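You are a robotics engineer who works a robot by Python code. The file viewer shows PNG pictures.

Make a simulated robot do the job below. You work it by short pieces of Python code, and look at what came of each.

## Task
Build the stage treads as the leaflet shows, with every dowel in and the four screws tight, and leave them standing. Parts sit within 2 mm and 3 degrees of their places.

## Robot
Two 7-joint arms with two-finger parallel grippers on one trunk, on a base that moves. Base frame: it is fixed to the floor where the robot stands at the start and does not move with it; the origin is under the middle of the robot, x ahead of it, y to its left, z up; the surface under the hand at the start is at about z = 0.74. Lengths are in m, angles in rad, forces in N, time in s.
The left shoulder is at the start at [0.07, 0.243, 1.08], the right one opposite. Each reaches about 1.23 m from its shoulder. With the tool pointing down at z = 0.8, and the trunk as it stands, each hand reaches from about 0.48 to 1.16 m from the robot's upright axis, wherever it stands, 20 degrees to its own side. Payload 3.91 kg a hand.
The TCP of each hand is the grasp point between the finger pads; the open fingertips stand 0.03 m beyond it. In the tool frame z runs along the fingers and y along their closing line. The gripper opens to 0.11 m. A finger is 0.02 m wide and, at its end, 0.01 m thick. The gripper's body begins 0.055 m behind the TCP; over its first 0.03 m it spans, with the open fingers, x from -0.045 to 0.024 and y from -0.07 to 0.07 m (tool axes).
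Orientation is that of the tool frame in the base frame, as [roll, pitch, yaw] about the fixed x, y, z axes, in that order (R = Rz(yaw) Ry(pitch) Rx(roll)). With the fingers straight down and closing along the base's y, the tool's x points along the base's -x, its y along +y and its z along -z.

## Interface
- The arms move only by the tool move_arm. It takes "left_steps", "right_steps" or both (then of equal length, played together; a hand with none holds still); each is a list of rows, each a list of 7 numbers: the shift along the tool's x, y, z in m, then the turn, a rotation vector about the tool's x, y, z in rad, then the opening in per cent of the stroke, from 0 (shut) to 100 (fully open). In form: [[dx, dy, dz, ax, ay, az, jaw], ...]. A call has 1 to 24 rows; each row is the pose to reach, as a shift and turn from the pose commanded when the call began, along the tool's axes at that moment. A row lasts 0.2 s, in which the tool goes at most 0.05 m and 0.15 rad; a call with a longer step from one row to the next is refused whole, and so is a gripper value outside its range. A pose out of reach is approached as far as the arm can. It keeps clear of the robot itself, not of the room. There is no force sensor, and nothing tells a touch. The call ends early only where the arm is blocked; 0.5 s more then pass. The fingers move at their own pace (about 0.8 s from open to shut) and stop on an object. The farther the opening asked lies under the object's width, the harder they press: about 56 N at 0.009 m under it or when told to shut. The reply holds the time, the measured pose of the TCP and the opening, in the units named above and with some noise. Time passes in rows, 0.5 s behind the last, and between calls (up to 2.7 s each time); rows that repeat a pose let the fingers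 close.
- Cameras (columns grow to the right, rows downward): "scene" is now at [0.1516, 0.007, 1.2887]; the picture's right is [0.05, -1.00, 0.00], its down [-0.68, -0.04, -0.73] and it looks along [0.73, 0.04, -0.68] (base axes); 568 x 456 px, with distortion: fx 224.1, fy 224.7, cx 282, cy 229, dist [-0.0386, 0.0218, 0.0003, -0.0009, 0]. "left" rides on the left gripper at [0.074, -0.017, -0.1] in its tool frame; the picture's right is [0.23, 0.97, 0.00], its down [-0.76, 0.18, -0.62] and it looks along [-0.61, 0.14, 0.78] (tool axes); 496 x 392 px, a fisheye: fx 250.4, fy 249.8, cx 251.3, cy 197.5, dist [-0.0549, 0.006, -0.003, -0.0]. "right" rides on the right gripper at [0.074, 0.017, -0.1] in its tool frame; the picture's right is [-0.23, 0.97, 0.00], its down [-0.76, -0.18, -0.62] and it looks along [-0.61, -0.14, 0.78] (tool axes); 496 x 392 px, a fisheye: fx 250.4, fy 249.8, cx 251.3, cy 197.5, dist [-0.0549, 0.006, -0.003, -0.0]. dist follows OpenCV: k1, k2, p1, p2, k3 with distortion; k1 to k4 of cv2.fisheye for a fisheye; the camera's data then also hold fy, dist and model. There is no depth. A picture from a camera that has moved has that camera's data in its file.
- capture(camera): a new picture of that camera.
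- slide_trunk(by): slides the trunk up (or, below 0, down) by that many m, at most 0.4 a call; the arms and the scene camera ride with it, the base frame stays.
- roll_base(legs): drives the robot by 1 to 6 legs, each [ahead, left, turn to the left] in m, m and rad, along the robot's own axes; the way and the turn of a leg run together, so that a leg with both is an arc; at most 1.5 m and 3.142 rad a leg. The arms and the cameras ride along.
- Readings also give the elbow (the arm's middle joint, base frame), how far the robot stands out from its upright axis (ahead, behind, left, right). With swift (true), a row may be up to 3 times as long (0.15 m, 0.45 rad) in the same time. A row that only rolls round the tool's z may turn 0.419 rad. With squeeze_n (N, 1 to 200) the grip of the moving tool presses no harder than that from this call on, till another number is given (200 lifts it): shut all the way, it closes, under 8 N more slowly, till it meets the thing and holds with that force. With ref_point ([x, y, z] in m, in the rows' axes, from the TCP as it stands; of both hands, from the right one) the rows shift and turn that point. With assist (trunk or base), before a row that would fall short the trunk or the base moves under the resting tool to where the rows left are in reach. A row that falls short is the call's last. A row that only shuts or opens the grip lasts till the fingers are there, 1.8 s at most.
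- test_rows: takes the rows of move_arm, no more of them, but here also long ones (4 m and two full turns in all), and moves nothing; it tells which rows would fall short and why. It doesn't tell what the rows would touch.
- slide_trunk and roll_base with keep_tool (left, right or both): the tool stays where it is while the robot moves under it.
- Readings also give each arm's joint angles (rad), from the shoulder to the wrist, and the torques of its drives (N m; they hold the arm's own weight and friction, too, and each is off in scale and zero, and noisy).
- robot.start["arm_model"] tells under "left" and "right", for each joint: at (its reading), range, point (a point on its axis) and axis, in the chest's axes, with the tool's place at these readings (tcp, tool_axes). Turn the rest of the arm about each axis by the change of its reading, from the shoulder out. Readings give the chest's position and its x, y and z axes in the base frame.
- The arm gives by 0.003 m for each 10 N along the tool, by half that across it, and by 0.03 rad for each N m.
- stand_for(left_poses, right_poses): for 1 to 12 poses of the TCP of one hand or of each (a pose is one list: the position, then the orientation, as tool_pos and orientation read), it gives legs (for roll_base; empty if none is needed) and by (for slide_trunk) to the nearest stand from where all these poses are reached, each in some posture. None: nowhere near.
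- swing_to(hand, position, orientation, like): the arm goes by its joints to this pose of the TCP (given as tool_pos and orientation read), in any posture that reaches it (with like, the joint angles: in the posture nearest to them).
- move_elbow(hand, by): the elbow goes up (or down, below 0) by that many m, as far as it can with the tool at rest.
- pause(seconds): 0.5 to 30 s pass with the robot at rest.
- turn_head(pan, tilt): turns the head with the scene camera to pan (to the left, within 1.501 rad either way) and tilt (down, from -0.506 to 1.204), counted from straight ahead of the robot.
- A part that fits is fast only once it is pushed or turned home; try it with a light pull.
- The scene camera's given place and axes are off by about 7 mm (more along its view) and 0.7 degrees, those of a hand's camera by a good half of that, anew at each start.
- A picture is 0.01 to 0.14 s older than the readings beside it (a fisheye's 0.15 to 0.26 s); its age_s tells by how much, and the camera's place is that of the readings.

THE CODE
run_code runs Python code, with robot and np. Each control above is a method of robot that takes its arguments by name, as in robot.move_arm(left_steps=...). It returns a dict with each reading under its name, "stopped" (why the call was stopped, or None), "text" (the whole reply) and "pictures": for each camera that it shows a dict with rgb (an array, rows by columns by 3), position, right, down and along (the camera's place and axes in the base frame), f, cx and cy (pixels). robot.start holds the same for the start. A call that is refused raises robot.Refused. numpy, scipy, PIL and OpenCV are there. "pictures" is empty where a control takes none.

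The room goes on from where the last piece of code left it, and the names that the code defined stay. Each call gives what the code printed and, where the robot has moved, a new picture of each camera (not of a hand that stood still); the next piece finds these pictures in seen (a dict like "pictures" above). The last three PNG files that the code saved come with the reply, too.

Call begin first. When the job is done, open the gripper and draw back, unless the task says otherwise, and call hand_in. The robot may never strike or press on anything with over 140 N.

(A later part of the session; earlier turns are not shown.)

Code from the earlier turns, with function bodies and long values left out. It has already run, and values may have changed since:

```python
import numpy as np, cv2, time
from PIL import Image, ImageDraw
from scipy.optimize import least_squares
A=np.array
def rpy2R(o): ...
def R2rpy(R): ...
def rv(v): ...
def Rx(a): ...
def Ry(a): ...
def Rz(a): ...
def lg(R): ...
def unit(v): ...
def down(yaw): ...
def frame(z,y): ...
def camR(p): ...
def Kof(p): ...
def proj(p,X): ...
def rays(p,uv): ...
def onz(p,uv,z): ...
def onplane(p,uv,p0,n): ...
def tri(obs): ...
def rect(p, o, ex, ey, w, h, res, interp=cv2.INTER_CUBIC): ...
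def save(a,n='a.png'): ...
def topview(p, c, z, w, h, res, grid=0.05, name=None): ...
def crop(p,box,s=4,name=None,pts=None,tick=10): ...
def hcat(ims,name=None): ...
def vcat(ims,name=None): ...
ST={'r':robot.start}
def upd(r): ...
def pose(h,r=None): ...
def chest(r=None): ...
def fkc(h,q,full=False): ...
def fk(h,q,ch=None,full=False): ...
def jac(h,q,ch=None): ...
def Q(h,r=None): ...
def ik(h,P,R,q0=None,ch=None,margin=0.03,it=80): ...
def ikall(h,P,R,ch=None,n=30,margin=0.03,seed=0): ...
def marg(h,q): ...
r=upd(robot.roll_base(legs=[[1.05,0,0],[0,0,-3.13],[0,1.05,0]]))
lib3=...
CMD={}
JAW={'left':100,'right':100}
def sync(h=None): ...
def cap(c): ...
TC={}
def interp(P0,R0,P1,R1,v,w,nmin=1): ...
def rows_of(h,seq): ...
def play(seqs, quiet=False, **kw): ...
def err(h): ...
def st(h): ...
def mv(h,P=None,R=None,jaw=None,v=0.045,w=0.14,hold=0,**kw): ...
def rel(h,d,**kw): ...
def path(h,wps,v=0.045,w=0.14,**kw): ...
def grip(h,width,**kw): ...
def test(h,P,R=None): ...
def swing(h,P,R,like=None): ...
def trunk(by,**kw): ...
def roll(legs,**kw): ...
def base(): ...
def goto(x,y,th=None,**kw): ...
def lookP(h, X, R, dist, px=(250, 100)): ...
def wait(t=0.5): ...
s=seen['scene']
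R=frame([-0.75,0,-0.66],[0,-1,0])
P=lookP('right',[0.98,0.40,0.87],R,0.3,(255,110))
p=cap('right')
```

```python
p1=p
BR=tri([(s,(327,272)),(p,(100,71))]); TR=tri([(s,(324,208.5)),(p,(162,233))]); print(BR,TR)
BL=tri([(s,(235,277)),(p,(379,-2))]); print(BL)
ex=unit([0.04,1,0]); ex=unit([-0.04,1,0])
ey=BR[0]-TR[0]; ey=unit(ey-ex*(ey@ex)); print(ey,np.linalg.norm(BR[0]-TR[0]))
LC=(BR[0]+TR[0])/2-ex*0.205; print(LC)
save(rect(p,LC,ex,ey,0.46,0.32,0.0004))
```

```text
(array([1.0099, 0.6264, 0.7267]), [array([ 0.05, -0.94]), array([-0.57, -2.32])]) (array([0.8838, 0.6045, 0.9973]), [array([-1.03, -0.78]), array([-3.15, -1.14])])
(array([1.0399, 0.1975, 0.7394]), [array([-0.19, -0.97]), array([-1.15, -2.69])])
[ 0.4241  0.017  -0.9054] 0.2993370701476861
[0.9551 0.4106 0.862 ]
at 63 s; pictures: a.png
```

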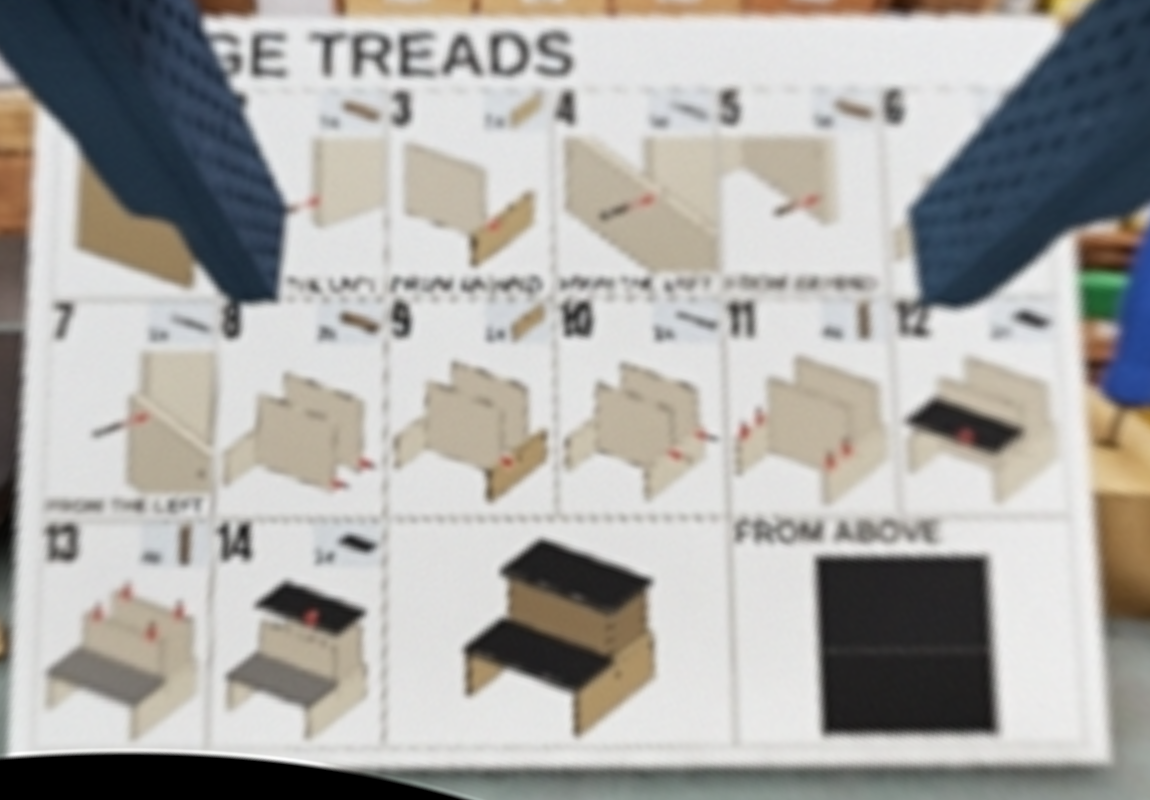

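```python
nL=unit(np.cross(ey,ex)); nL*=np.sign(nL[0]); print(nL)
rel('right',[0,-0.11,0.0]); wait(); p2=cap('right')
g1=cv2.cvtColor(rect(p1,LC,ex,ey,0.46,0.32,0.0008),cv2.COLOR_RGB2GRAY); g2=cv2.cvtColor(rect(p2,LC,ex,ey,0.46,0.32,0.0008),cv2.COLOR_RGB2GRAY)
for (u,v) in [(280,320),(150,320),(280,220),(200,110),(330,110),(150,220)]:
    t=g1[v-30:v+30,u-30:u+30]; m=cv2.matchTemplate(g2[v-60:v+60,u-70:u+70],t,cv2.TM_CCOEFF_NORMED); _,mx,_,l=cv2.minMaxLoc(m)
    u2,v2=u+l[0]-40,v+l[1]-30
    f=lambda u,v: LC+ex*(u-287.5)*.0008+ey*(v-200)*.0008
    X,e=tri([(p1,proj(p1,f(u,v))[0]),(p2,proj(p2,f(u2,v2))[0])]); print(round(mx,2),X,(X-LC)@nL,e)
save(rect(p2,LC,ex,ey,0.46,0.32,0.0004))
```

```text
[0.9047 0.0362 0.4245]
0.99 [1.0034 0.4056 0.7802] 0.008856142305639728 [array([-0.14, -0.51]), array([0.16, 0.47])]
0.99 [1.0078 0.3045 0.7805] 0.009319867807179258 [array([-0.12, -0.51]), array([0.15, 0.51])]
0.97 [0.9627 0.4049 0.8465] 9.565117614982569e-05 [array([-0.21, -0.87]), array([0.22, 0.8 ])]
0.95 [0.9205 0.3385 0.9251] -0.007135704980064857 [array([-0.11, -0.55]), array([0.11, 0.54])]
0.29 [0.8409 0.457  0.9189] -0.07745003002155959 [array([1.54, 4.06]), array([-1.46, -3.79])]
0.95 [0.9687 0.3016 0.8478] 0.002401292392880157 [array([-0.12, -0.58]), array([0.14, 0.58])]
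at 65 s; pictures: scene, right, a.png
```

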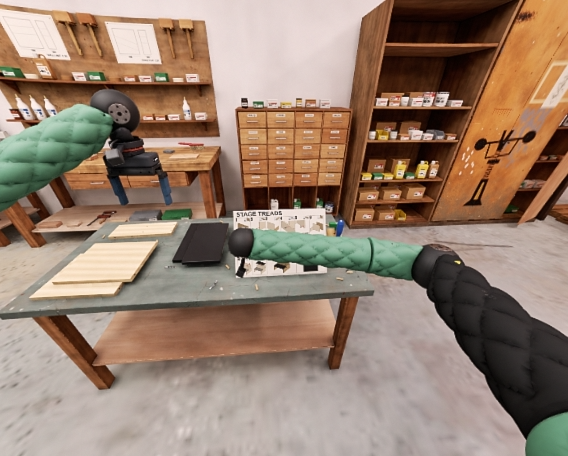

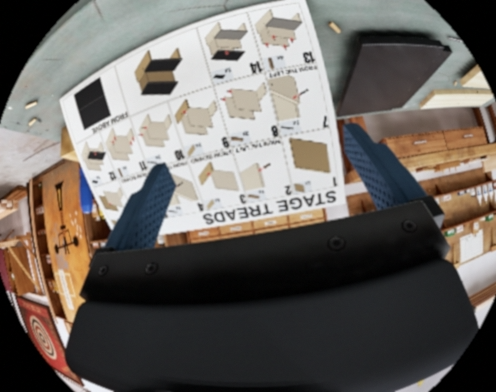

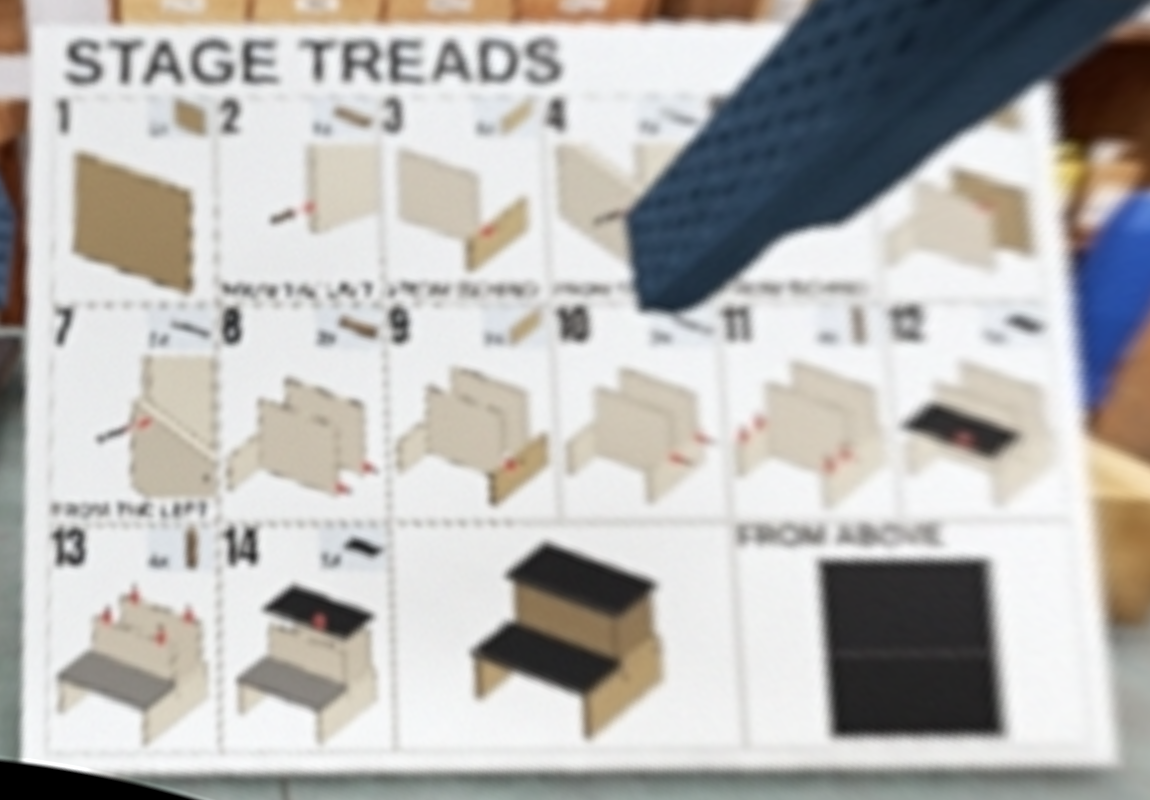

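```python
pts=A([[1.0034,0.4056,0.7802],[1.0078,0.3045,0.7805],[0.9627,0.4049,0.8465],[0.9205,0.3385,0.9251],[0.9687,0.3016,0.8478]])
c0=pts.mean(0); nL=np.linalg.svd(pts-c0)[2][2]; nL*=np.sign(nL[0]); ex=unit(np.cross([0,0,1],nL)); ey=np.cross(ex,nL); ey*=-np.sign(ey[2]); print(nL,ex,ey)
LC=onplane(p2,proj(p2,LC),c0,nL)[0]; print(LC)
R=frame(-nL,-ex)
LP={}
def leafshot(u,v,clear=0.028):
    X=LC+ex*u+ey*v
    P=lookP('right',X,R,0.165,(262,80)); P=P+nL*(0.03+clear-(P-c0)@nL)
    r=mv('right',P,R); wait(); 
    ps=[cap('right') for i in range(3)]; p=dict(ps[0]); p['rgb']=np.mean([q['rgb'] for q in ps],0).astype(np.uint8); LP[(u,v)]=p; return p
ims=[]
for u in (-0.135,0,0.135):
    p=leafshot(u,-0.075); ims.append(rect(p,LC+ex*u+ey*-0.075,ex,ey,0.15,0.10,0.00025))
hcat(ims,'a.png');
```

```text
[0.8585 0.0479 0.5106] [-0.0558  0.9984  0.    ] [ 0.5098  0.0285 -0.8598]
[0.9541 0.4111 0.8616]
at 71 s; pictures: scene, right, a.png
```

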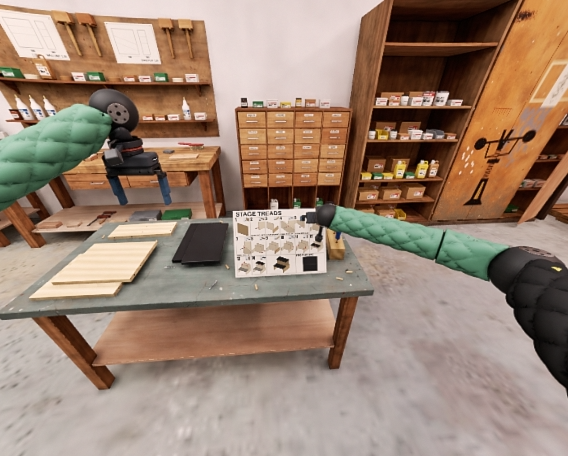

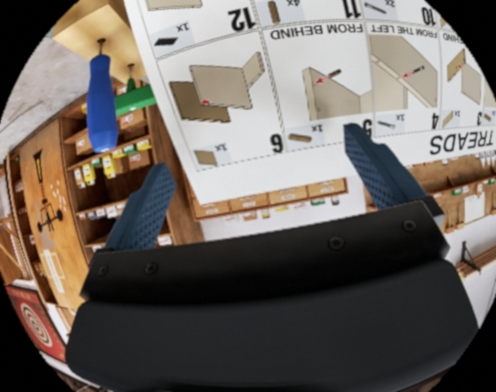

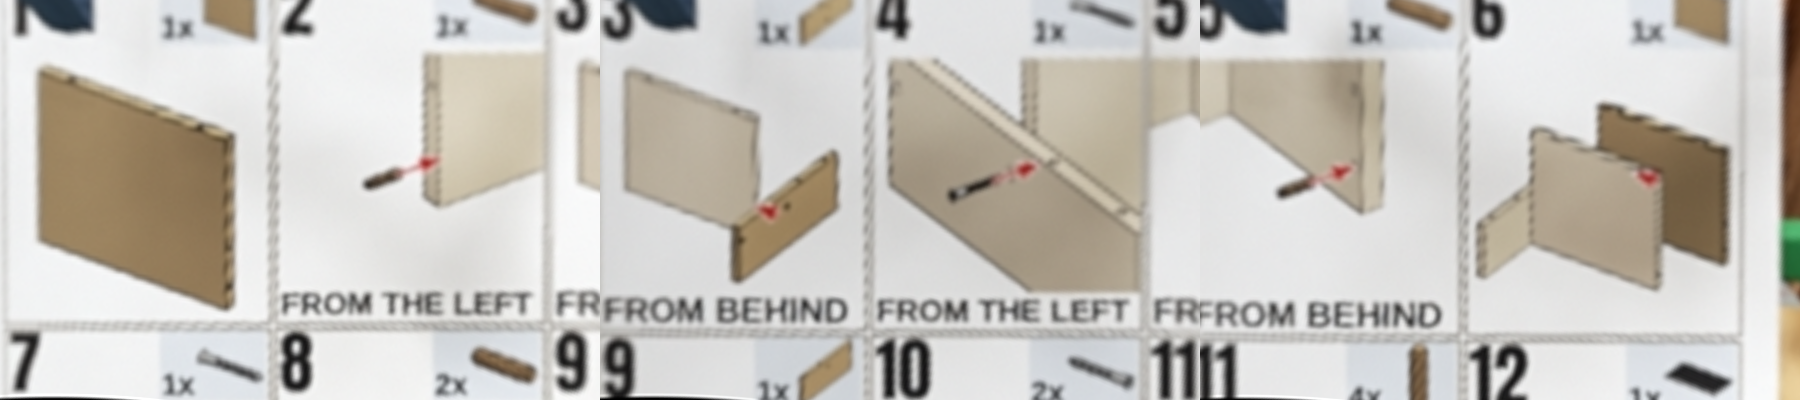

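```python
ims=[]
for u in (0.135,0,-0.135):
    p=leafshot(u,0.01); ims.insert(0,rect(p,LC+ex*u+ey*0.0,ex,ey,0.15,0.10,0.00025))
hcat(ims,'a.png')
ims=[]
for u in (-0.135,0,0.135):
    p=leafshot(u,0.095); ims.append(rect(p,LC+ex*u+ey*0.085,ex,ey,0.15,0.10,0.00025))
hcat(ims,'b.png');
```

```text
at 80 s; pictures: scene, right, a.png, b.png
```

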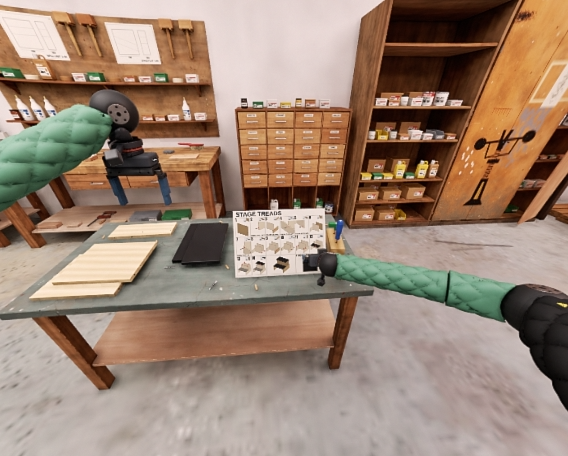

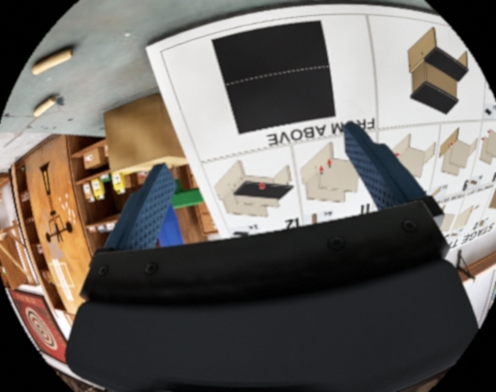

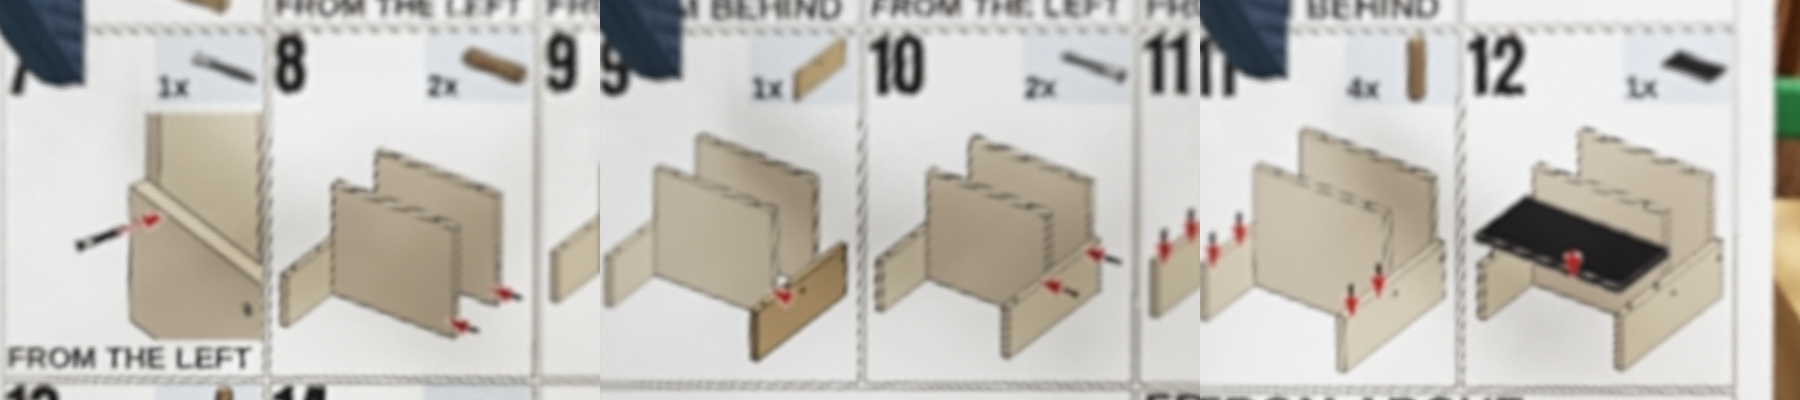

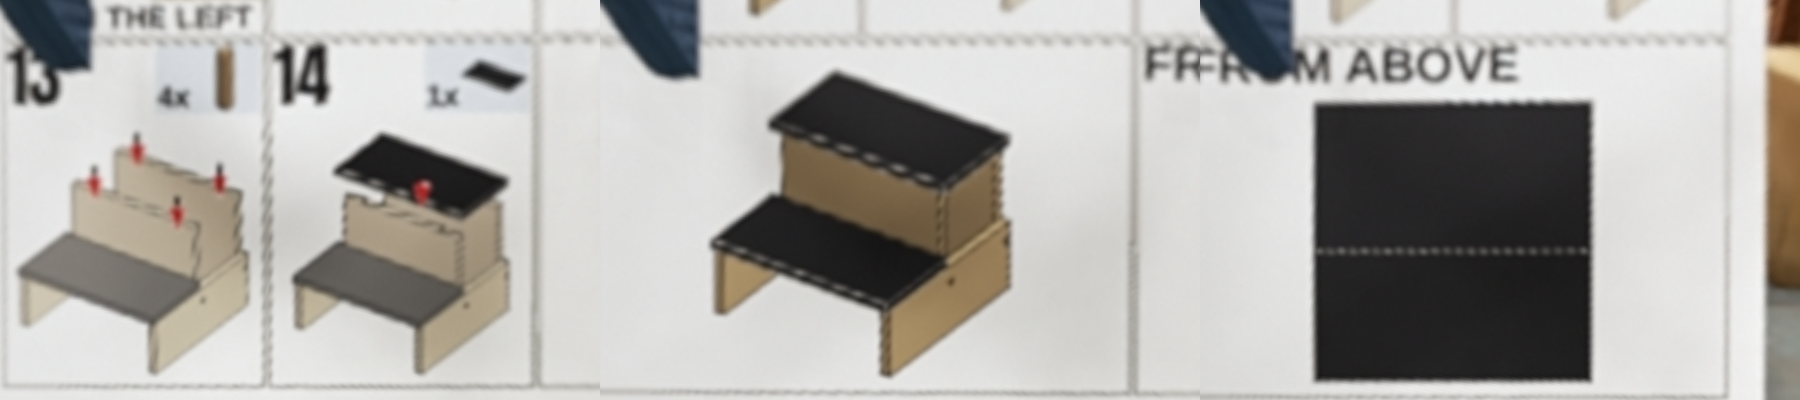

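```python
import pickle
def shot(h,n=2,w=0.5):
    if w: wait(w)
    ps=[cap(h) for i in range(n)]; p=dict(ps[0]); p['rgb']=np.mean([q['rgb'] for q in ps],0).round().astype(np.uint8)
    if h!='scene': p['tool']=pose(h); p['hand']=h; p['q']=Q(h); p['width']=ST['r'][h+'_gripper_width']
    p['raw']={k:A(p[k]) for k in ('position','right','down','along')}
    if h in HE: fixcam(p)
    return p
HE={}
def fixcam(p,he=None):
    t,Rc=he or HE[p['hand']]; Rr=camR(p['raw']); Rw=Rr@Rc
    p['position']=p['raw']['position']+Rr@t; p['right'],p['down'],p['along']=Rw.T; return p
R0=frame(-nL,-ex)
rel('right',nL*0.08)
def calviews(h):
    out=[]
    for (a,b,c,d) in [(0,0,0,0.25),(0,0,0.7,0.25),(0.4,0,0.7,0.27),(0.4,-0.3,0,0.27),(0.4,0,-0.7,0.27),(0,0,-1.2,0.25),(-0.4,0,-0.6,0.27),(-0.4,-0.3,0,0.27),(-0.4,0,0.6,0.27),(0,-0.55,0,0.28),(0,-0.3,1.2,0.25),(0,0.15,0,0.22),(0,-0.2,0,0.33)]:
        R=rv(ey*a)@rv(ex*b)@R0@Rz(c); P=lookP(h,LC,R,d,(255,105))
        cam=P+R@TC[h][0]
        if (P-c0)@nL<0.075 or min(P[2],cam[2])<0.86: print('skip',a,b,c); continue
        t=test(h,P,R)
        if 'every row' not in t: print(a,b,c,t[:100]); continue
        mv(h,P,R); p=shot(h,w=1.0); out.append(p); print(a,b,c,err(h)[0].round(1),err(h)[1].round(2))
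    return out
CV={'right':calviews('right')}
vcat([hcat([Image.fromarray(p['rgb'][:260]).resize((248,130)) for p in CV['right'][i:i+5]]) for i in range(0,len(CV['right']),5)],'a.png');
```

```text
0 0 0 [ 1.9 -2.   2.9] [-0.14  0.05 -0.22]
0 0 0.7 [ 1.8 -0.7  1.5] [-0.07 -0.07 -0.13]
0.4 0 0.7 [ 0.2 -1.2  2.1] [0.08 0.31 0.2 ]
0.4 -0.3 0 [ 1.1 -2.1  2.2] [-0.09  0.29  0.02]
0.4 0 -0.7 [ 0.8 -0.7  3.4] [ 0.11  0.12 -0.25]
0 0 -1.2 [ 0.8 -1.6  1.9] [-0.03  0.28 -0.13]
-0.4 0 -0.6 [ 0.7 -0.4  2. ] [-0.04  0.09  0.11]
-0.4 -0.3 0 [ 2.2 -0.4  1.2] [ 0.03 -0.17  0.07]
-0.4 0 0.6 [ 1.8 -2.3  2.1] [-0.03  0.22 -0.29]
0 -0.55 0 [ 2.  -0.   2.3] [-0.38 -0.13  0.04]
0 -0.3 1.2 [ 2.  -0.1  0.7] [ 0.11  0.13 -0.08]
0 0.15 0 [ 0.8 -2.4  2.3] [-0.21  0.05 -0.11]
0 -0.2 0 [ 0.7 -1.3  2.9] [ 0.09  0.12 -0.1 ]
at 116 s; pictures: scene, right, a.png
```

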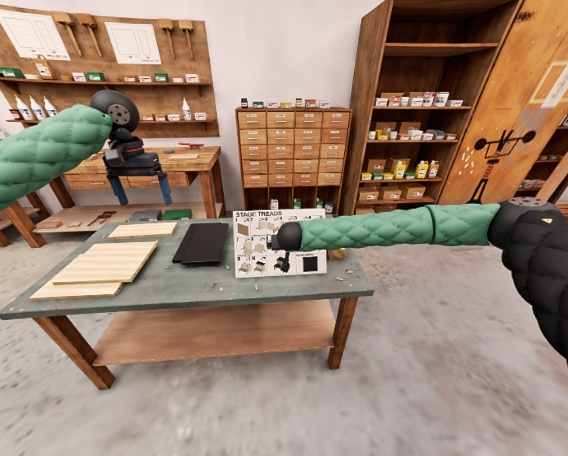

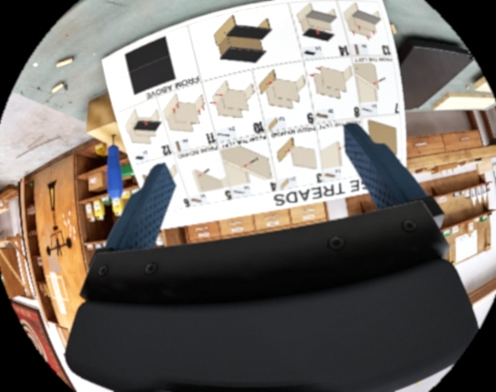

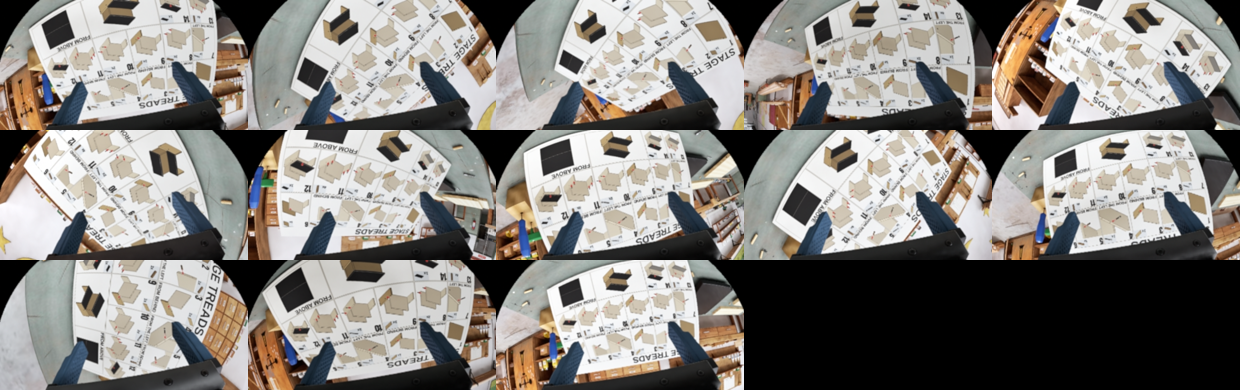

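```python
def selfmask(h):
    m=np.zeros((392,496),np.uint8); cv2.circle(m,(251,197),245,255,-1)
    if h=='right':
        polys=[[(0,260),(85,243),(98,243),(128,188),(160,156),(182,182),(163,238),(370,200),(338,155),(338,117),(363,117),(400,152),(430,190),(448,192),(496,230),(496,392),(0,392)]]
    else:
        polys=[[(0,240),(50,215),(70,190),(112,145),(150,120),(168,122),(166,162),(137,210),(345,240),(325,190),(340,159),(355,163),(390,205),(410,250),(496,265),(496,392),(0,392)]]
    for q in polys: cv2.fillPoly(m,[A(q,np.int32)],0)
    m[:3]=0; return m
MASK={h:selfmask(h) for h in ('left','right')}
def gray(a): return cv2.cvtColor(a,cv2.COLOR_RGB2GRAY).astype(np.float32)
def subpix(m,l):
    x,y=l
    if x<1 or y<1 or x>=m.shape[1]-1 or y>=m.shape[0]-1: return None
    dx=(m[y,x-1]-m[y,x+1])/(2*(m[y,x-1]-2*m[y,x]+m[y,x+1])); dy=(m[y-1,x]-m[y+1,x])/(2*(m[y-1,x]-2*m[y,x]+m[y+1,x])); return x+dx,y+dy
res=0.0006; W,H=0.42,0.29
def rectm(p):
    g=gray(rect(p,LC,ex,ey,W,H,res)); q=dict(p); q['rgb']=MASK[p['hand']] if 'hand' in p else np.full(p['rgb'].shape[:2],255,np.uint8); m=rect(q,LC,ex,ey,W,H,res,cv2.INTER_NEAREST)>0; return g,m
def match(ref,refm,feats,p,S=16,T=22):
    g,m=rectm(p); out=[]; ny,nx=g.shape
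    for k,(u,v) in enumerate(feats):
        if v-T-S<0 or u-T-S<0 or v+T+S+1>ny or u+T+S+1>nx: continue
        mm=cv2.matchTemplate(g[v-T-S:v+T+S+1,u-T-S:u+T+S+1],ref[v-T:v+T+1,u-T:u+T+1],cv2.TM_CCOEFF_NORMED); _,mx,_,l=cv2.minMaxLoc(mm); sp=subpix(mm,l)
        if mx<0.85 or sp is None: continue
        u2,v2=u+sp[0]-S,v+sp[1]-S
        if not m[int(v2)-T:int(v2)+T+1,int(u2)-T:int(u2)+T+1].all(): continue
        out.append((k,proj(p,LC+ex*(u2-nx/2)*res+ey*(v2-ny/2)*res)[0]))
    return out
ref,refm=rectm(CV['right'][3])
er=cv2.erode(refm.astype(np.uint8),np.ones((49,49),np.uint8),borderValue=0)
feats=cv2.goodFeaturesToTrack(ref,120,0.03,22,mask=er,blockSize=21).reshape(-1,2).astype(int); print(len(feats))
FX=A([LC+ex*(u-ref.shape[1]/2)*res+ey*(v-ref.shape[0]/2)*res for u,v in feats])
def calib(h,views,X0):
    M=[match(ref,refm,feats,p) for p in views]; print([len(m) for m in M])
    def f(x):
        X=X0+x[6:].reshape(-1,3); r=[]
        for p,m in zip(views,M):
            if not m: continue
            q=fixcam(dict(p),(x[:3],rv(x[3:6]))); r.append((proj(q,X[[k for k,_ in m]])-A([u for _,u in m])).ravel())
        return np.r_[np.concatenate(r),x[6:]*1.0]
    s=least_squares(f,np.zeros(6+X0.size),loss='soft_l1',f_scale=0.4,x_scale=0.001)
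    r=f(s.x)[:-X0.size]; print('rms',r.std(),'before',f(s.x*0)[:-X0.size].std(),'t mm',s.x[:3]*1000,'deg',np.degrees(s.x[3:6]))
    i=0
    for m in M:
        e=r[i:i+2*len(m)].reshape(-1,2); i+=2*len(m)
        if len(m): print(e.mean(0).round(2),e.std(0).round(2),end=' | ')
    return (s.x[:3],rv(s.x[3:6])),X0+s.x[6:].reshape(-1,3)
t0=time.time(); he,FX1=calib('right',CV['right'],FX); print(time.time()-t0)
cc=FX1.mean(0); n_=np.linalg.svd(FX1-cc)[2][2]; print(n_,((FX1-cc)@n_).std())
for p in CV['right']:
    P,R=p['tool']; print((R.T@(p['raw']['position']-P)*1000).round(1),np.degrees(lg(TC['right'][1].T@R.T@camR(p['raw']))).round(2))
```

```text
95
[82, 58, 76, 94, 72, 67, 77, 80, 63, 82, 60, 77, 88]
rms 0.5914332340301851 before 2.3479821483278625 t mm [-3.5116  4.5118 -2.8284] deg [-0.3219  0.3651  0.0215]
[-0.1  -0.54] [0.19 0.25] | [-0.21 -0.13] [0.14 0.14] | [-0.08 -0.39] [0.21 0.17] | [-0.22  1.41] [0.22 0.31] | [0.31 0.14] [0.14 0.19] | [-0.02 -1.01] [0.14 0.24] | [-0.11  0.44] [0.17 0.26] | [ 0.25 -0.69] [0.29 0.14] | [-0.83 -0.07] [0.2  0.17] | [ 0.24 -0.27] [0.35 0.17] | [0.24 0.04] [0.18 0.15] | [-0.03  1.35] [0.21 0.43] | [0.21 0.49] [0.17 0.17] | 36.20077419281006
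[-0.8687 -0.0328 -0.4942] 0.0007003925784620052
[ 73.2  16.4 -99.9] [ 0.1   0.06 -0.09]
[  73.    18.  -100.8] [ 0.26  0.05 -0.01]
[  72.8   17.  -101.4] [ 0.15 -0.17 -0.13]
[  75.7   18.1 -101.7] [ 0.24 -0.04 -0.11]
[  74.8   18.1 -100.3] [0.13 0.04 0.09]
[  72.9   17.5 -100.9] [ 0.08  0.1  -0.07]
[ 74.6  17.1 -99.7] [ 0.17  0.14 -0.07]
[  72.2   17.3 -100.7] [ 0.09 -0.03 -0.12]
[  72.4   17.6 -100.3] [0.28 0.04 0.02]
[ 72.9  17.2 -98.3] [ 0.07 -0.14 -0.09]
[  73.1   18.1 -100. ] [ 0.15  0.14 -0.2 ]
[ 74.6  16.9 -99.9] [ 0.28  0.01 -0.06]
[  74.2   16.8 -100.3] [ 0.24  0.15 -0.05]
at 116 s; pictures: none, as the robot has not moved
```

```python
views=CV['right']; M=[match(ref,refm,feats,p) for p in views]
def setcam(p,P,R):
    q=dict(p); q['position']=P; q['right'],q['down'],q['along']=R.T; return q
def pnp(p,m,X):
    P0,R0_=p['position'],camR(p)
    f=lambda x:(proj(setcam(p,P0+x[:3],rv(x[3:])@R0_),X[[k for k,_ in m]])-A([u for _,u in m])).ravel()
    s=least_squares(f,np.zeros(6),loss='soft_l1',f_scale=0.3,x_scale=0.001); return P0+s.x[:3],rv(s.x[3:])@R0_,s.fun.std()
X=FX1-np.outer((FX1-cc)@n_,n_)
for it in range(6):
    CP=[pnp(fixcam(dict(p),he),m,X) for p,m in zip(views,M)]
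    acc=[[] for k in X]
    for p,m,c in zip(views,M,CP):
        q=setcam(p,c[0],c[1])
        for k,u in m: acc[k].append(onplane(q,u,cc,n_)[0])
    X=A([np.median(a,0) if a else x for a,x in zip(acc,X)])
print([round(c[2],2) for c in CP]); XL=X
def hefit(CP,T,label):
    def f(x,full=False):
        r=[]
        for (Pc,Rc,_),(P,R) in zip(CP,T):
            Pw=cc+x[6:9]+(1+x[12])*rv(x[9:12])@(Pc-cc); Rw=rv(x[9:12])@Rc
            Pp=P+R@x[:3]; Rp=R@TC[hh][1]@rv(x[3:6])
            ft=A([0,-0.04,0.15])
            r.append(np.r_[Rw.T@((Pp+Rp@ft)-(Pw+Rw@ft)),0.15*lg(Rw.T@Rp)])
        return A(r) if full else A(r).ravel()
    s=least_squares(f,np.r_[TC[hh][0],np.zeros(10)],x_scale=0.001); r=f(s.x,True)
    print(label,'t',s.x[:3]*1000,'rot',np.degrees(s.x[3:6]),'scale',s.x[12].round(4),'res mm',(r[:,:3].std(0)*1000).round(2),'deg',np.degrees(r[:,3:].std(0)/0.15).round(3)); return s.x,r
hh='right'
T1=[p['tool'] for p in views]
T2=[]
for p in views:
    R=camR(p['raw'])@TC[hh][1].T; T2.append((p['raw']['position']-R@TC[hh][0],R))
T3=[fk(hh,p['q']) for p in views]
T4=[((a[0]+b[0])/2,a[1]@rv(lg(a[1].T@b[1])/2)) for a,b in zip(T1,T2)]
for T,l in ((T1,'tool'),(T2,'cam'),(T3,'fk'),(T4,'avg')): hefit(CP,T,l)
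for a,b,c in zip(T1,T2,T3): print(((a[0]-c[0])*1000).round(1),((b[0]-c[0])*1000).round(1),np.degrees(lg(a[1]@c[1].T)).round(2),np.degrees(lg(b[1]@c[1].T)).round(2))
```

```text
[np.float64(0.09), np.float64(0.08), np.float64(0.1), np.float64(0.08), np.float64(0.12), np.float64(0.13), np.float64(0.11), np.float64(0.1), np.float64(0.08), np.float64(0.09), np.float64(0.09), np.float64(0.09), np.float64(0.07)]
tool t [  71.2855   16.0276 -103.9019] rot [-0.1668 -0.2412  0.1771] scale -0.009 res mm [0.59 0.3  0.53] deg [0.123 0.104 0.064]
cam t [  71.8723   14.0616 -103.5951] rot [-0.2861  0.0175  0.0661] scale -0.0078 res mm [0.39 0.72 0.67] deg [0.089 0.061 0.038]
fk t [ 70.2229  14.1291 -98.6456] rot [-0.3018  0.1104 -0.2084] scale -0.0246 res mm [1.6  2.12 0.95] deg [0.111 0.125 0.107]
avg t [  71.561    15.0417 -103.6874] rot [-0.2266 -0.1118  0.1217] scale -0.0086 res mm [0.41 0.35 0.39] deg [0.092 0.066 0.033]
[ -8.2  -1.6 -11.1] [ -8.8  -1.8 -10.9] [ 0.01 -0.64 -0.13] [ 0.1  -0.73 -0.07]
[-7.4 -1.3 -8.2] [-7.8 -2.5 -6.8] [ 0.12 -0.48 -0.1 ] [ 0.04 -0.61  0.12]
[ -7.9  -3.1 -10.2] [-7.4 -3.3 -9.1] [ 0.31 -0.47  0.21] [ 0.23 -0.71  0.15]
[ -8.6  -3.2 -10.4] [ -6.5  -5.4 -11.4] [ 0.07 -0.53  0.12] [ 0.07 -0.79  0.09]
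[ -8.1  -2.7 -11.4] [ -7.2  -3.3 -13.4] [ 0.26 -0.58  0.01] [ 0.17 -0.71 -0.02]
[ -9.1  -1.  -11.2] [ -8.   -2.2 -11.7] [ 0.12 -0.5  -0.13] [ 0.25 -0.56 -0.11]
[ -7.8  -1.7 -10.3] [ -7.5  -2.2 -11.7] [-0.03 -0.5   0.05] [ 0.15 -0.6   0.15]
[ -7.8   0.1 -16.5] [ -8.2  -0.8 -15. ] [ 0.09 -0.58 -0.  ] [ 0.23 -0.64  0.02]
[ -6.1  -1.9 -12.7] [ -6.9  -2.6 -11.3] [ 0.07 -0.52 -0.04] [ 0.02 -0.66  0.2 ]
[ -8.2  -1.6 -16.7] [ -9.7  -2.2 -18.1] [ 0.07 -0.68  0.18] [ 0.19 -0.78  0.1 ]
[ -7.2  -1.9 -17.9] [ -9.   -2.3 -16.8] [-0.08 -0.59 -0.06] [-0.02 -0.62  0.22]
[ -8.2  -1.8 -11.6] [ -8.3  -2.4 -13. ] [ 0.08 -0.51 -0.14] [ 0.14 -0.78 -0.09]
[-8.3 -0.9 -8.8] [-7.9 -1.8 -9.5] [ 0.1  -0.55 -0.15] [ 0.12 -0.77  0.04]
at 116 s; pictures: none, as the robot has not moved
```

```python
xR,_=hefit(CP,T4,'avg')
HE2={'right':(xR[:3],TC['right'][1]@rv(xR[3:6]))}
def toolavg(p):
    h=p['hand']; R=camR(p['raw'])@TC[h][1].T; P=p['raw']['position']-R@TC[h][0]; a=p['tool']
    return (a[0]+P)/2,a[1]@rv(lg(a[1].T@R)/2)
mv('right',[1.3,0.62,1.15],frame([-0.3,0,-1],[0,-1,0]))
goto(base()[0],0.62)
st('left'); 
mv('left',lookP('left',LC,R0,0.3,(255,105)),R0)
CV['left']=calviews('left')
```

```text
avg t [  71.561    15.0417 -103.6874] rot [-0.2266 -0.1118  0.1217] scale -0.0086 res mm [0.41 0.35 0.39] deg [0.092 0.066 0.033]
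base [1.954  0.6193 3.106 ]
left P [1.2316 0.2802 1.2386] err mm [0. 0. 0.] deg [0. 0. 0.] w 0.1101 q [ 1.47  1.03 -1.04  1.88  1.66 -2.01  0.86]
0 0 0 [ 0.  -3.2  0.6] [ 0.11 -0.1  -0.05]
0 0 0.7 [-0.5 -0.6  0.3] [ 0.03  0.1  -0.17]
0.4 0 0.7 [0.8 0.2 2.3] [0.11 0.06 0.17]
0.4 -0.3 0 [ 1.  -1.5  1.2] [-0.03  0.11  0.11]
0.4 0 -0.7 [-0.  -0.2  0.7] [ 0.11 -0.14 -0.18]
0 0 -1.2 [-0.  -1.3  0.4] [-0.03 -0.16 -0.1 ]
-0.4 0 -0.6 [0.4 0.4 0.4] [ 0.04 -0.01  0.09]
-0.4 -0.3 0 [0.7 1.2 1. ] [ 0.14 -0.09 -0.05]
-0.4 0 0.6 [ 1.5 -1.1 -0. ] [-0.21  0.21  0.27]
0 -0.55 0 [ 0.8 -2.3  2. ] [-0.28 -0.07  0.05]
0 -0.3 1.2 [ 0.8 -1.7  0.7] [-0.05  0.07  0.09]
0 0.15 0 [ 2.  -0.7  0.2] [-0.29 -0.12 -0.3 ]
0 -0.2 0 [ 0.6 -1.8 -0.2] [-0.15  0.17  0.11]
at 160 s; pictures: scene, right, left
```

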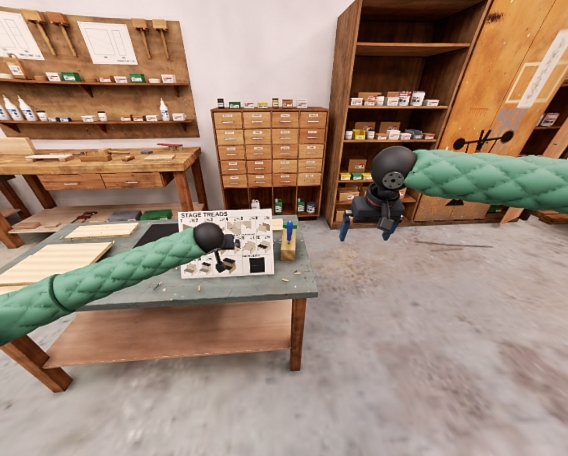

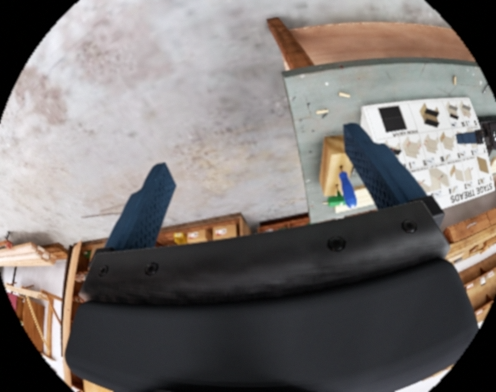

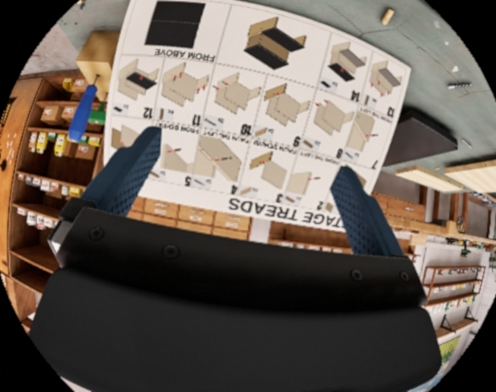

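```python
hh='left'; views=CV['left']; M=[match(ref,refm,feats,p,S=30) for p in views]; print([len(m) for m in M])
CPL=[pnp(p,m,XL) for p,m in zip(views,M)]; print([round(float(c[2]),2) for c in CPL])
T1=[p['tool'] for p in views]; T4L=[toolavg(p) for p in views]
T2=[]
for p in views:
    R=camR(p['raw'])@TC[hh][1].T; T2.append((p['raw']['position']-R@TC[hh][0],R))
hefit(CPL,T1,'tool'); hefit(CPL,T2,'cam'); xL,r=hefit(CPL,T4L,'avg'); print(xL[6:]*1000,xR[6:]*1000); print((r*1000).round(1))
HE2['left']=(xL[:3],TC['left'][1]@rv(xL[3:6]))
def fixcam(p,he=None):
    t,Rc=he or HE[p['hand']]; P,R=toolavg(p); p['T']=(P,R)
    p['position']=P+R@t; p['right'],p['down'],p['along']=(R@Rc).T; return p
HE=HE2
def toolcam(p):
    q=dict(p); t,Rc=HE[p['hand']]; q['position']=t; q['right'],q['down'],q['along']=Rc.T; return q
ims=[]
for h in ('left','right'):
    p=toolcam(CV[h][-1]); w=p['width']/2
    pts=[[x,s*(w+y),0.03] for s in (-1,1) for x in (-0.01,0.01) for y in (0,0.01)]; uv=proj(p,pts)
    for k in (0,4):
        c=uv[k:k+4].mean(0); ims.append(crop(p,(c[0]-25,c[1]-25,c[0]+25,c[1]+25),8,pts=uv[k:k+4]))
hcat(ims,'a.png');
```

```text
[75, 71, 77, 80, 67, 59, 76, 77, 74, 79, 64, 72, 80]
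[0.19, 0.11, 0.12, 0.17, 0.13, 0.1, 0.1, 0.12, 0.11, 0.12, 0.13, 0.12, 0.84]
tool t [ 70.9567 -16.5485 -99.1448] rot [ 0.1083  0.0741 -0.451 ] scale -0.0149 res mm [0.57 0.45 0.58] deg [0.114 0.077 0.063]
cam t [  73.2687  -17.5973 -103.124 ] rot [-0.0629  0.1643 -0.3886] scale -0.0093 res mm [0.6  0.45 0.36] deg [0.095 0.098 0.044]
avg t [  72.1124  -17.0722 -101.144 ] rot [ 0.0227  0.1192 -0.4199] scale -0.0121 res mm [0.42 0.33 0.28] deg [0.092 0.08  0.04 ]
[  0.0626  -0.3003   0.1751  -2.7898  -6.6666  -6.1094 -12.0762] [ 0.516  -0.2433  0.3419 -4.089  -5.551  -5.0608 -8.6486]
[[-0.9 -0.1  0.2 -0.1 -0.1  0.1]
 [-0.6 -0.3  0.2  0.1 -0.2 -0.2]
 [ 0.1  0.1 -0.1  0.3 -0.1 -0.1]
 [ 0.5  0.3  0.3 -0.5  0.3  0. ]
 [-0.2 -0.8  0.1 -0.2 -0.3 -0.1]
 [-0.3  0.4  0.5  0.  -0.   0.2]
 [ 0.1  0.3 -0.3 -0.1 -0.2 -0. ]
 [ 0.   0.3 -0.1  0.3  0.1  0.1]
 [ 0.3 -0.2 -0.   0.1  0.1  0.1]
 [ 0.  -0.1 -0.5 -0.2  0.5 -0. ]
 [-0.   0.1  0.2  0.   0.2  0. ]
 [ 0.2 -0.4 -0.5 -0.1 -0.1 -0. ]
 [ 0.7  0.3  0.2  0.3 -0.  -0.1]]
at 160 s; pictures: a.png
```

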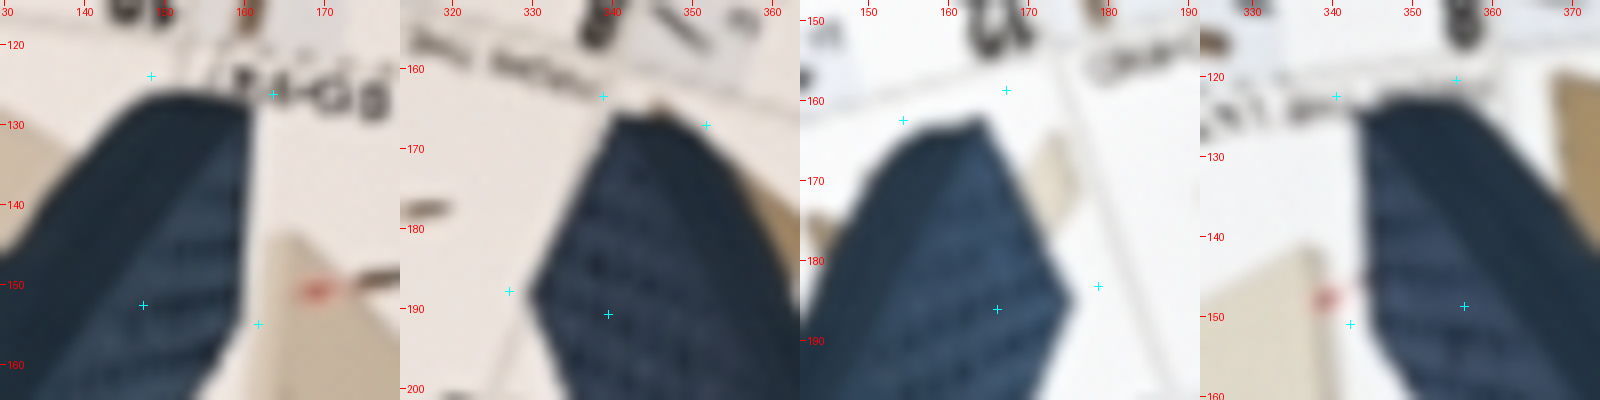

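```python
pickle.dump({'HE':HE,'TC':TC},open('cal.pkl','wb'))
RD=down(np.pi)
def look(h,X,R,d=0.2,px=(255,90),n=2):
    mv(h,lookP(h,X,R,d,px),R); return shot(h,n)
mv('left',[1.2,0.15,1.0],RD)
pa=look('left',[1.06,0.10,0.74],RD,0.2)
pb=look('right',[1.03,0.70,0.74],RD,0.36)
hcat([topview(pa,(1.06,0.12),0.744,0.2,0.16,0.00025,0.02),topview(pb,(1.0,0.68),0.744,0.3,0.3,0.0005,0.05)],'a.png');
```

```text
at 168 s; pictures: scene, right, left, a.png
```

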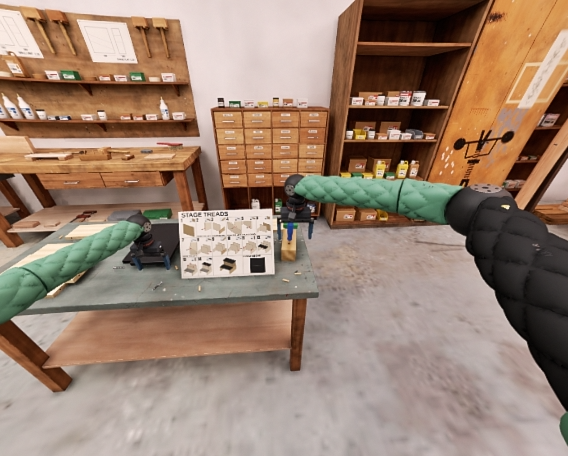

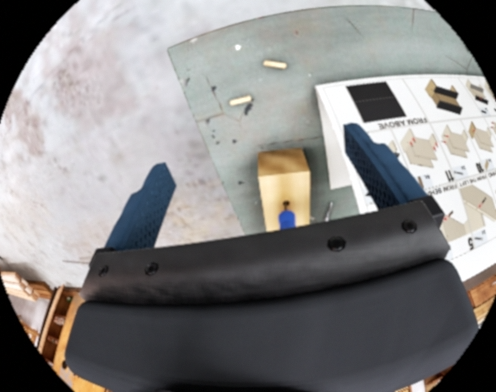

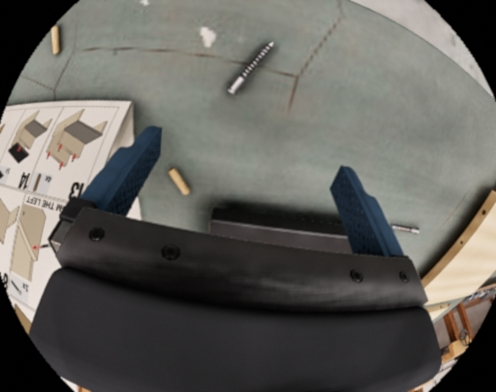

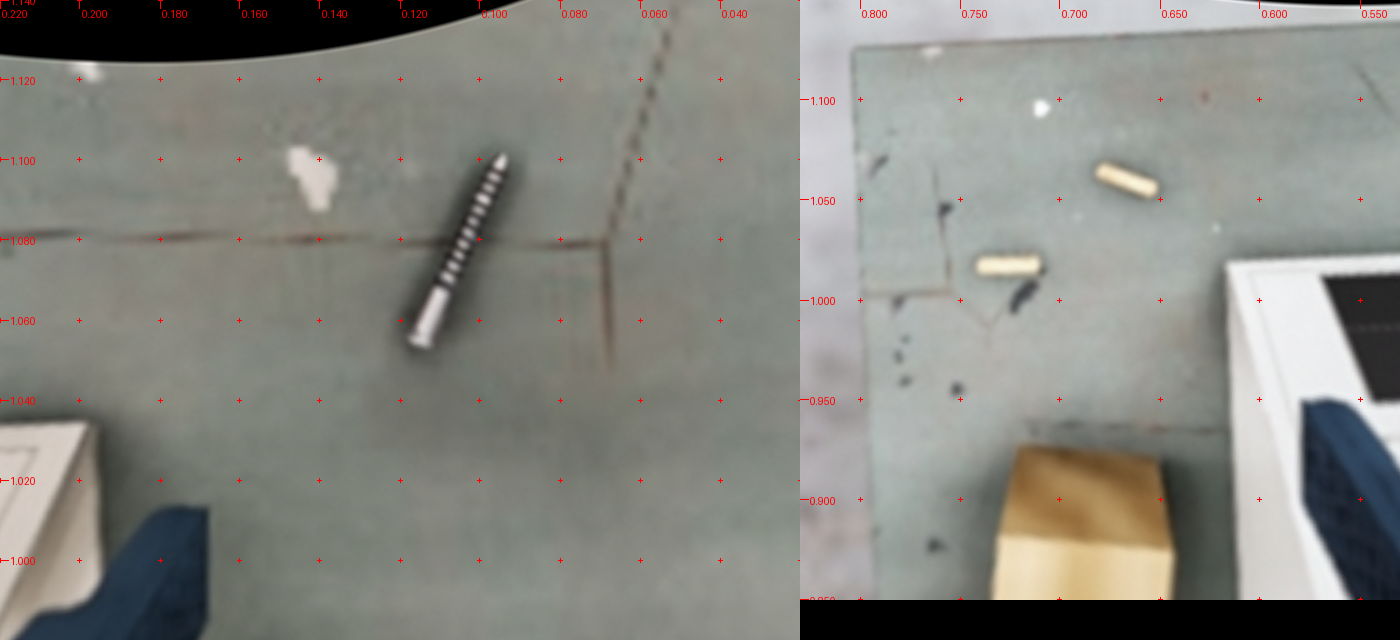

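```python
pa2=look('left',[1.06,0.10,0.74],RD,0.22,(200,170))
rel('right',[0,0.1,0.06])
Rv=frame([-0.35,-0.6,-0.7],[0.86,-0.5,0]); print(Rv)
P=lookP('right',[0.82,0.69,0.87],Rv,0.25,(255,110)); print(P,test('right',P,Rv))
mv('right',[P[0],P[1],1.06],Rv); mv('right',P,Rv); pt1=shot('right')
crop(pt1,(100,0,400,220),4,'a.png',tick=20);
```

```text
[[ 0.3568  0.8641 -0.3549]
 [ 0.6137 -0.5032 -0.6084]
 [-0.7044 -0.0007 -0.7098]]
[0.8685 0.7769 0.9642] every row is in reach
at 177 s; pictures: scene, right, left, a.png
```

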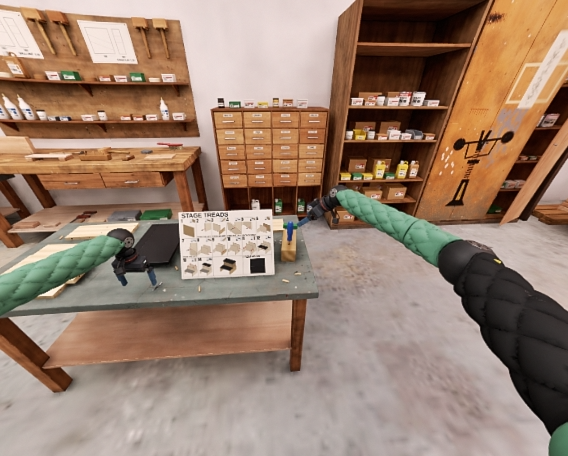

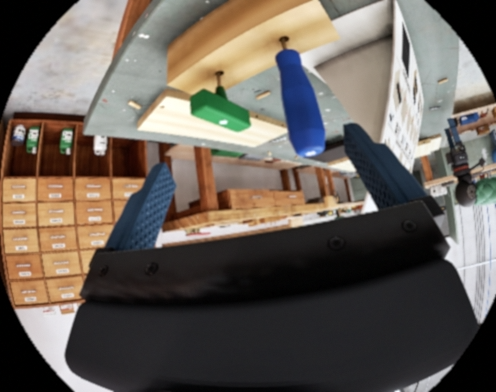

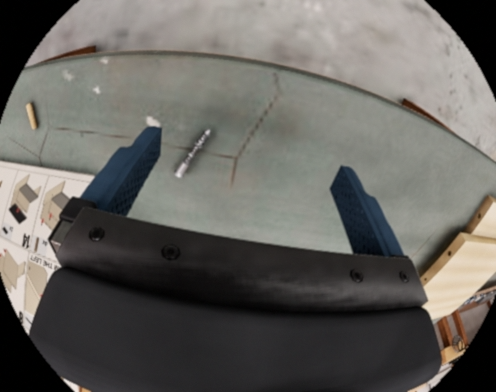

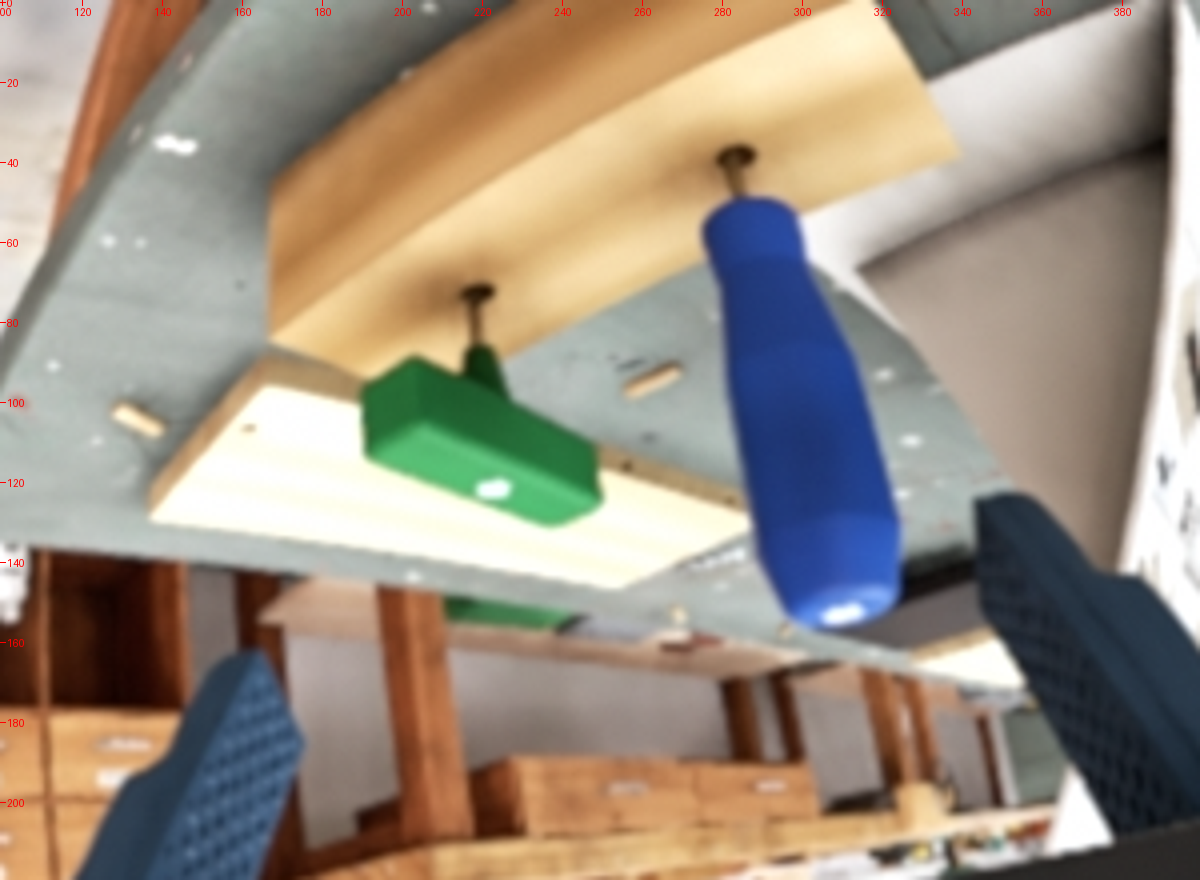

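```python
Rv2=frame([-0.1,-0.25,-0.95],[0.86,-0.5,0])
print(onz(pt1,[(222,121)],0.87),onz(pt1,[(309,152)],0.93))
rel('right',[0,0,0.06]); P=lookP('right',[0.80,0.69,0.9],Rv2,0.23,(255,110)); print(P); mv('right',P,Rv2); pt2=shot('right',3)
crop(pt2,(130,20,380,200),5,'a.png',tick=20)
def planez(pa,pb,c,z0,w=0.06,res=0.0004,rng=0.02,step=0.0005):
    zs=np.arange(z0-rng,z0+rng,step); sc=[]
    for z in zs:
        a=gray(rect(pa,[c[0],c[1],z],[0,-1,0],[-1,0,0],w,w,res)); b=gray(rect(pb,[c[0],c[1],z],[0,-1,0],[-1,0,0],w,w,res))
        a-=cv2.GaussianBlur(a,(0,0),10); b-=cv2.GaussianBlur(b,(0,0),10); sc.append(np.corrcoef(a.ravel(),b.ravel())[0,1])
    return zs[np.argmax(sc)].round(4),round(max(sc),2)
print(planez(pa,pa2,(1.08,0.065),0.74,0.04),planez(pa,pa2,(1.078,0.105),0.74,0.04))
```

```text
[[0.7755 0.6948 0.87  ]] [[0.8569 0.6758 0.93  ]]
[0.8083 0.7197 1.0139]
(np.float64(0.739), np.float64(0.88)) (np.float64(0.746), np.float64(0.77))
at 180 s; pictures: scene, right, a.png
```

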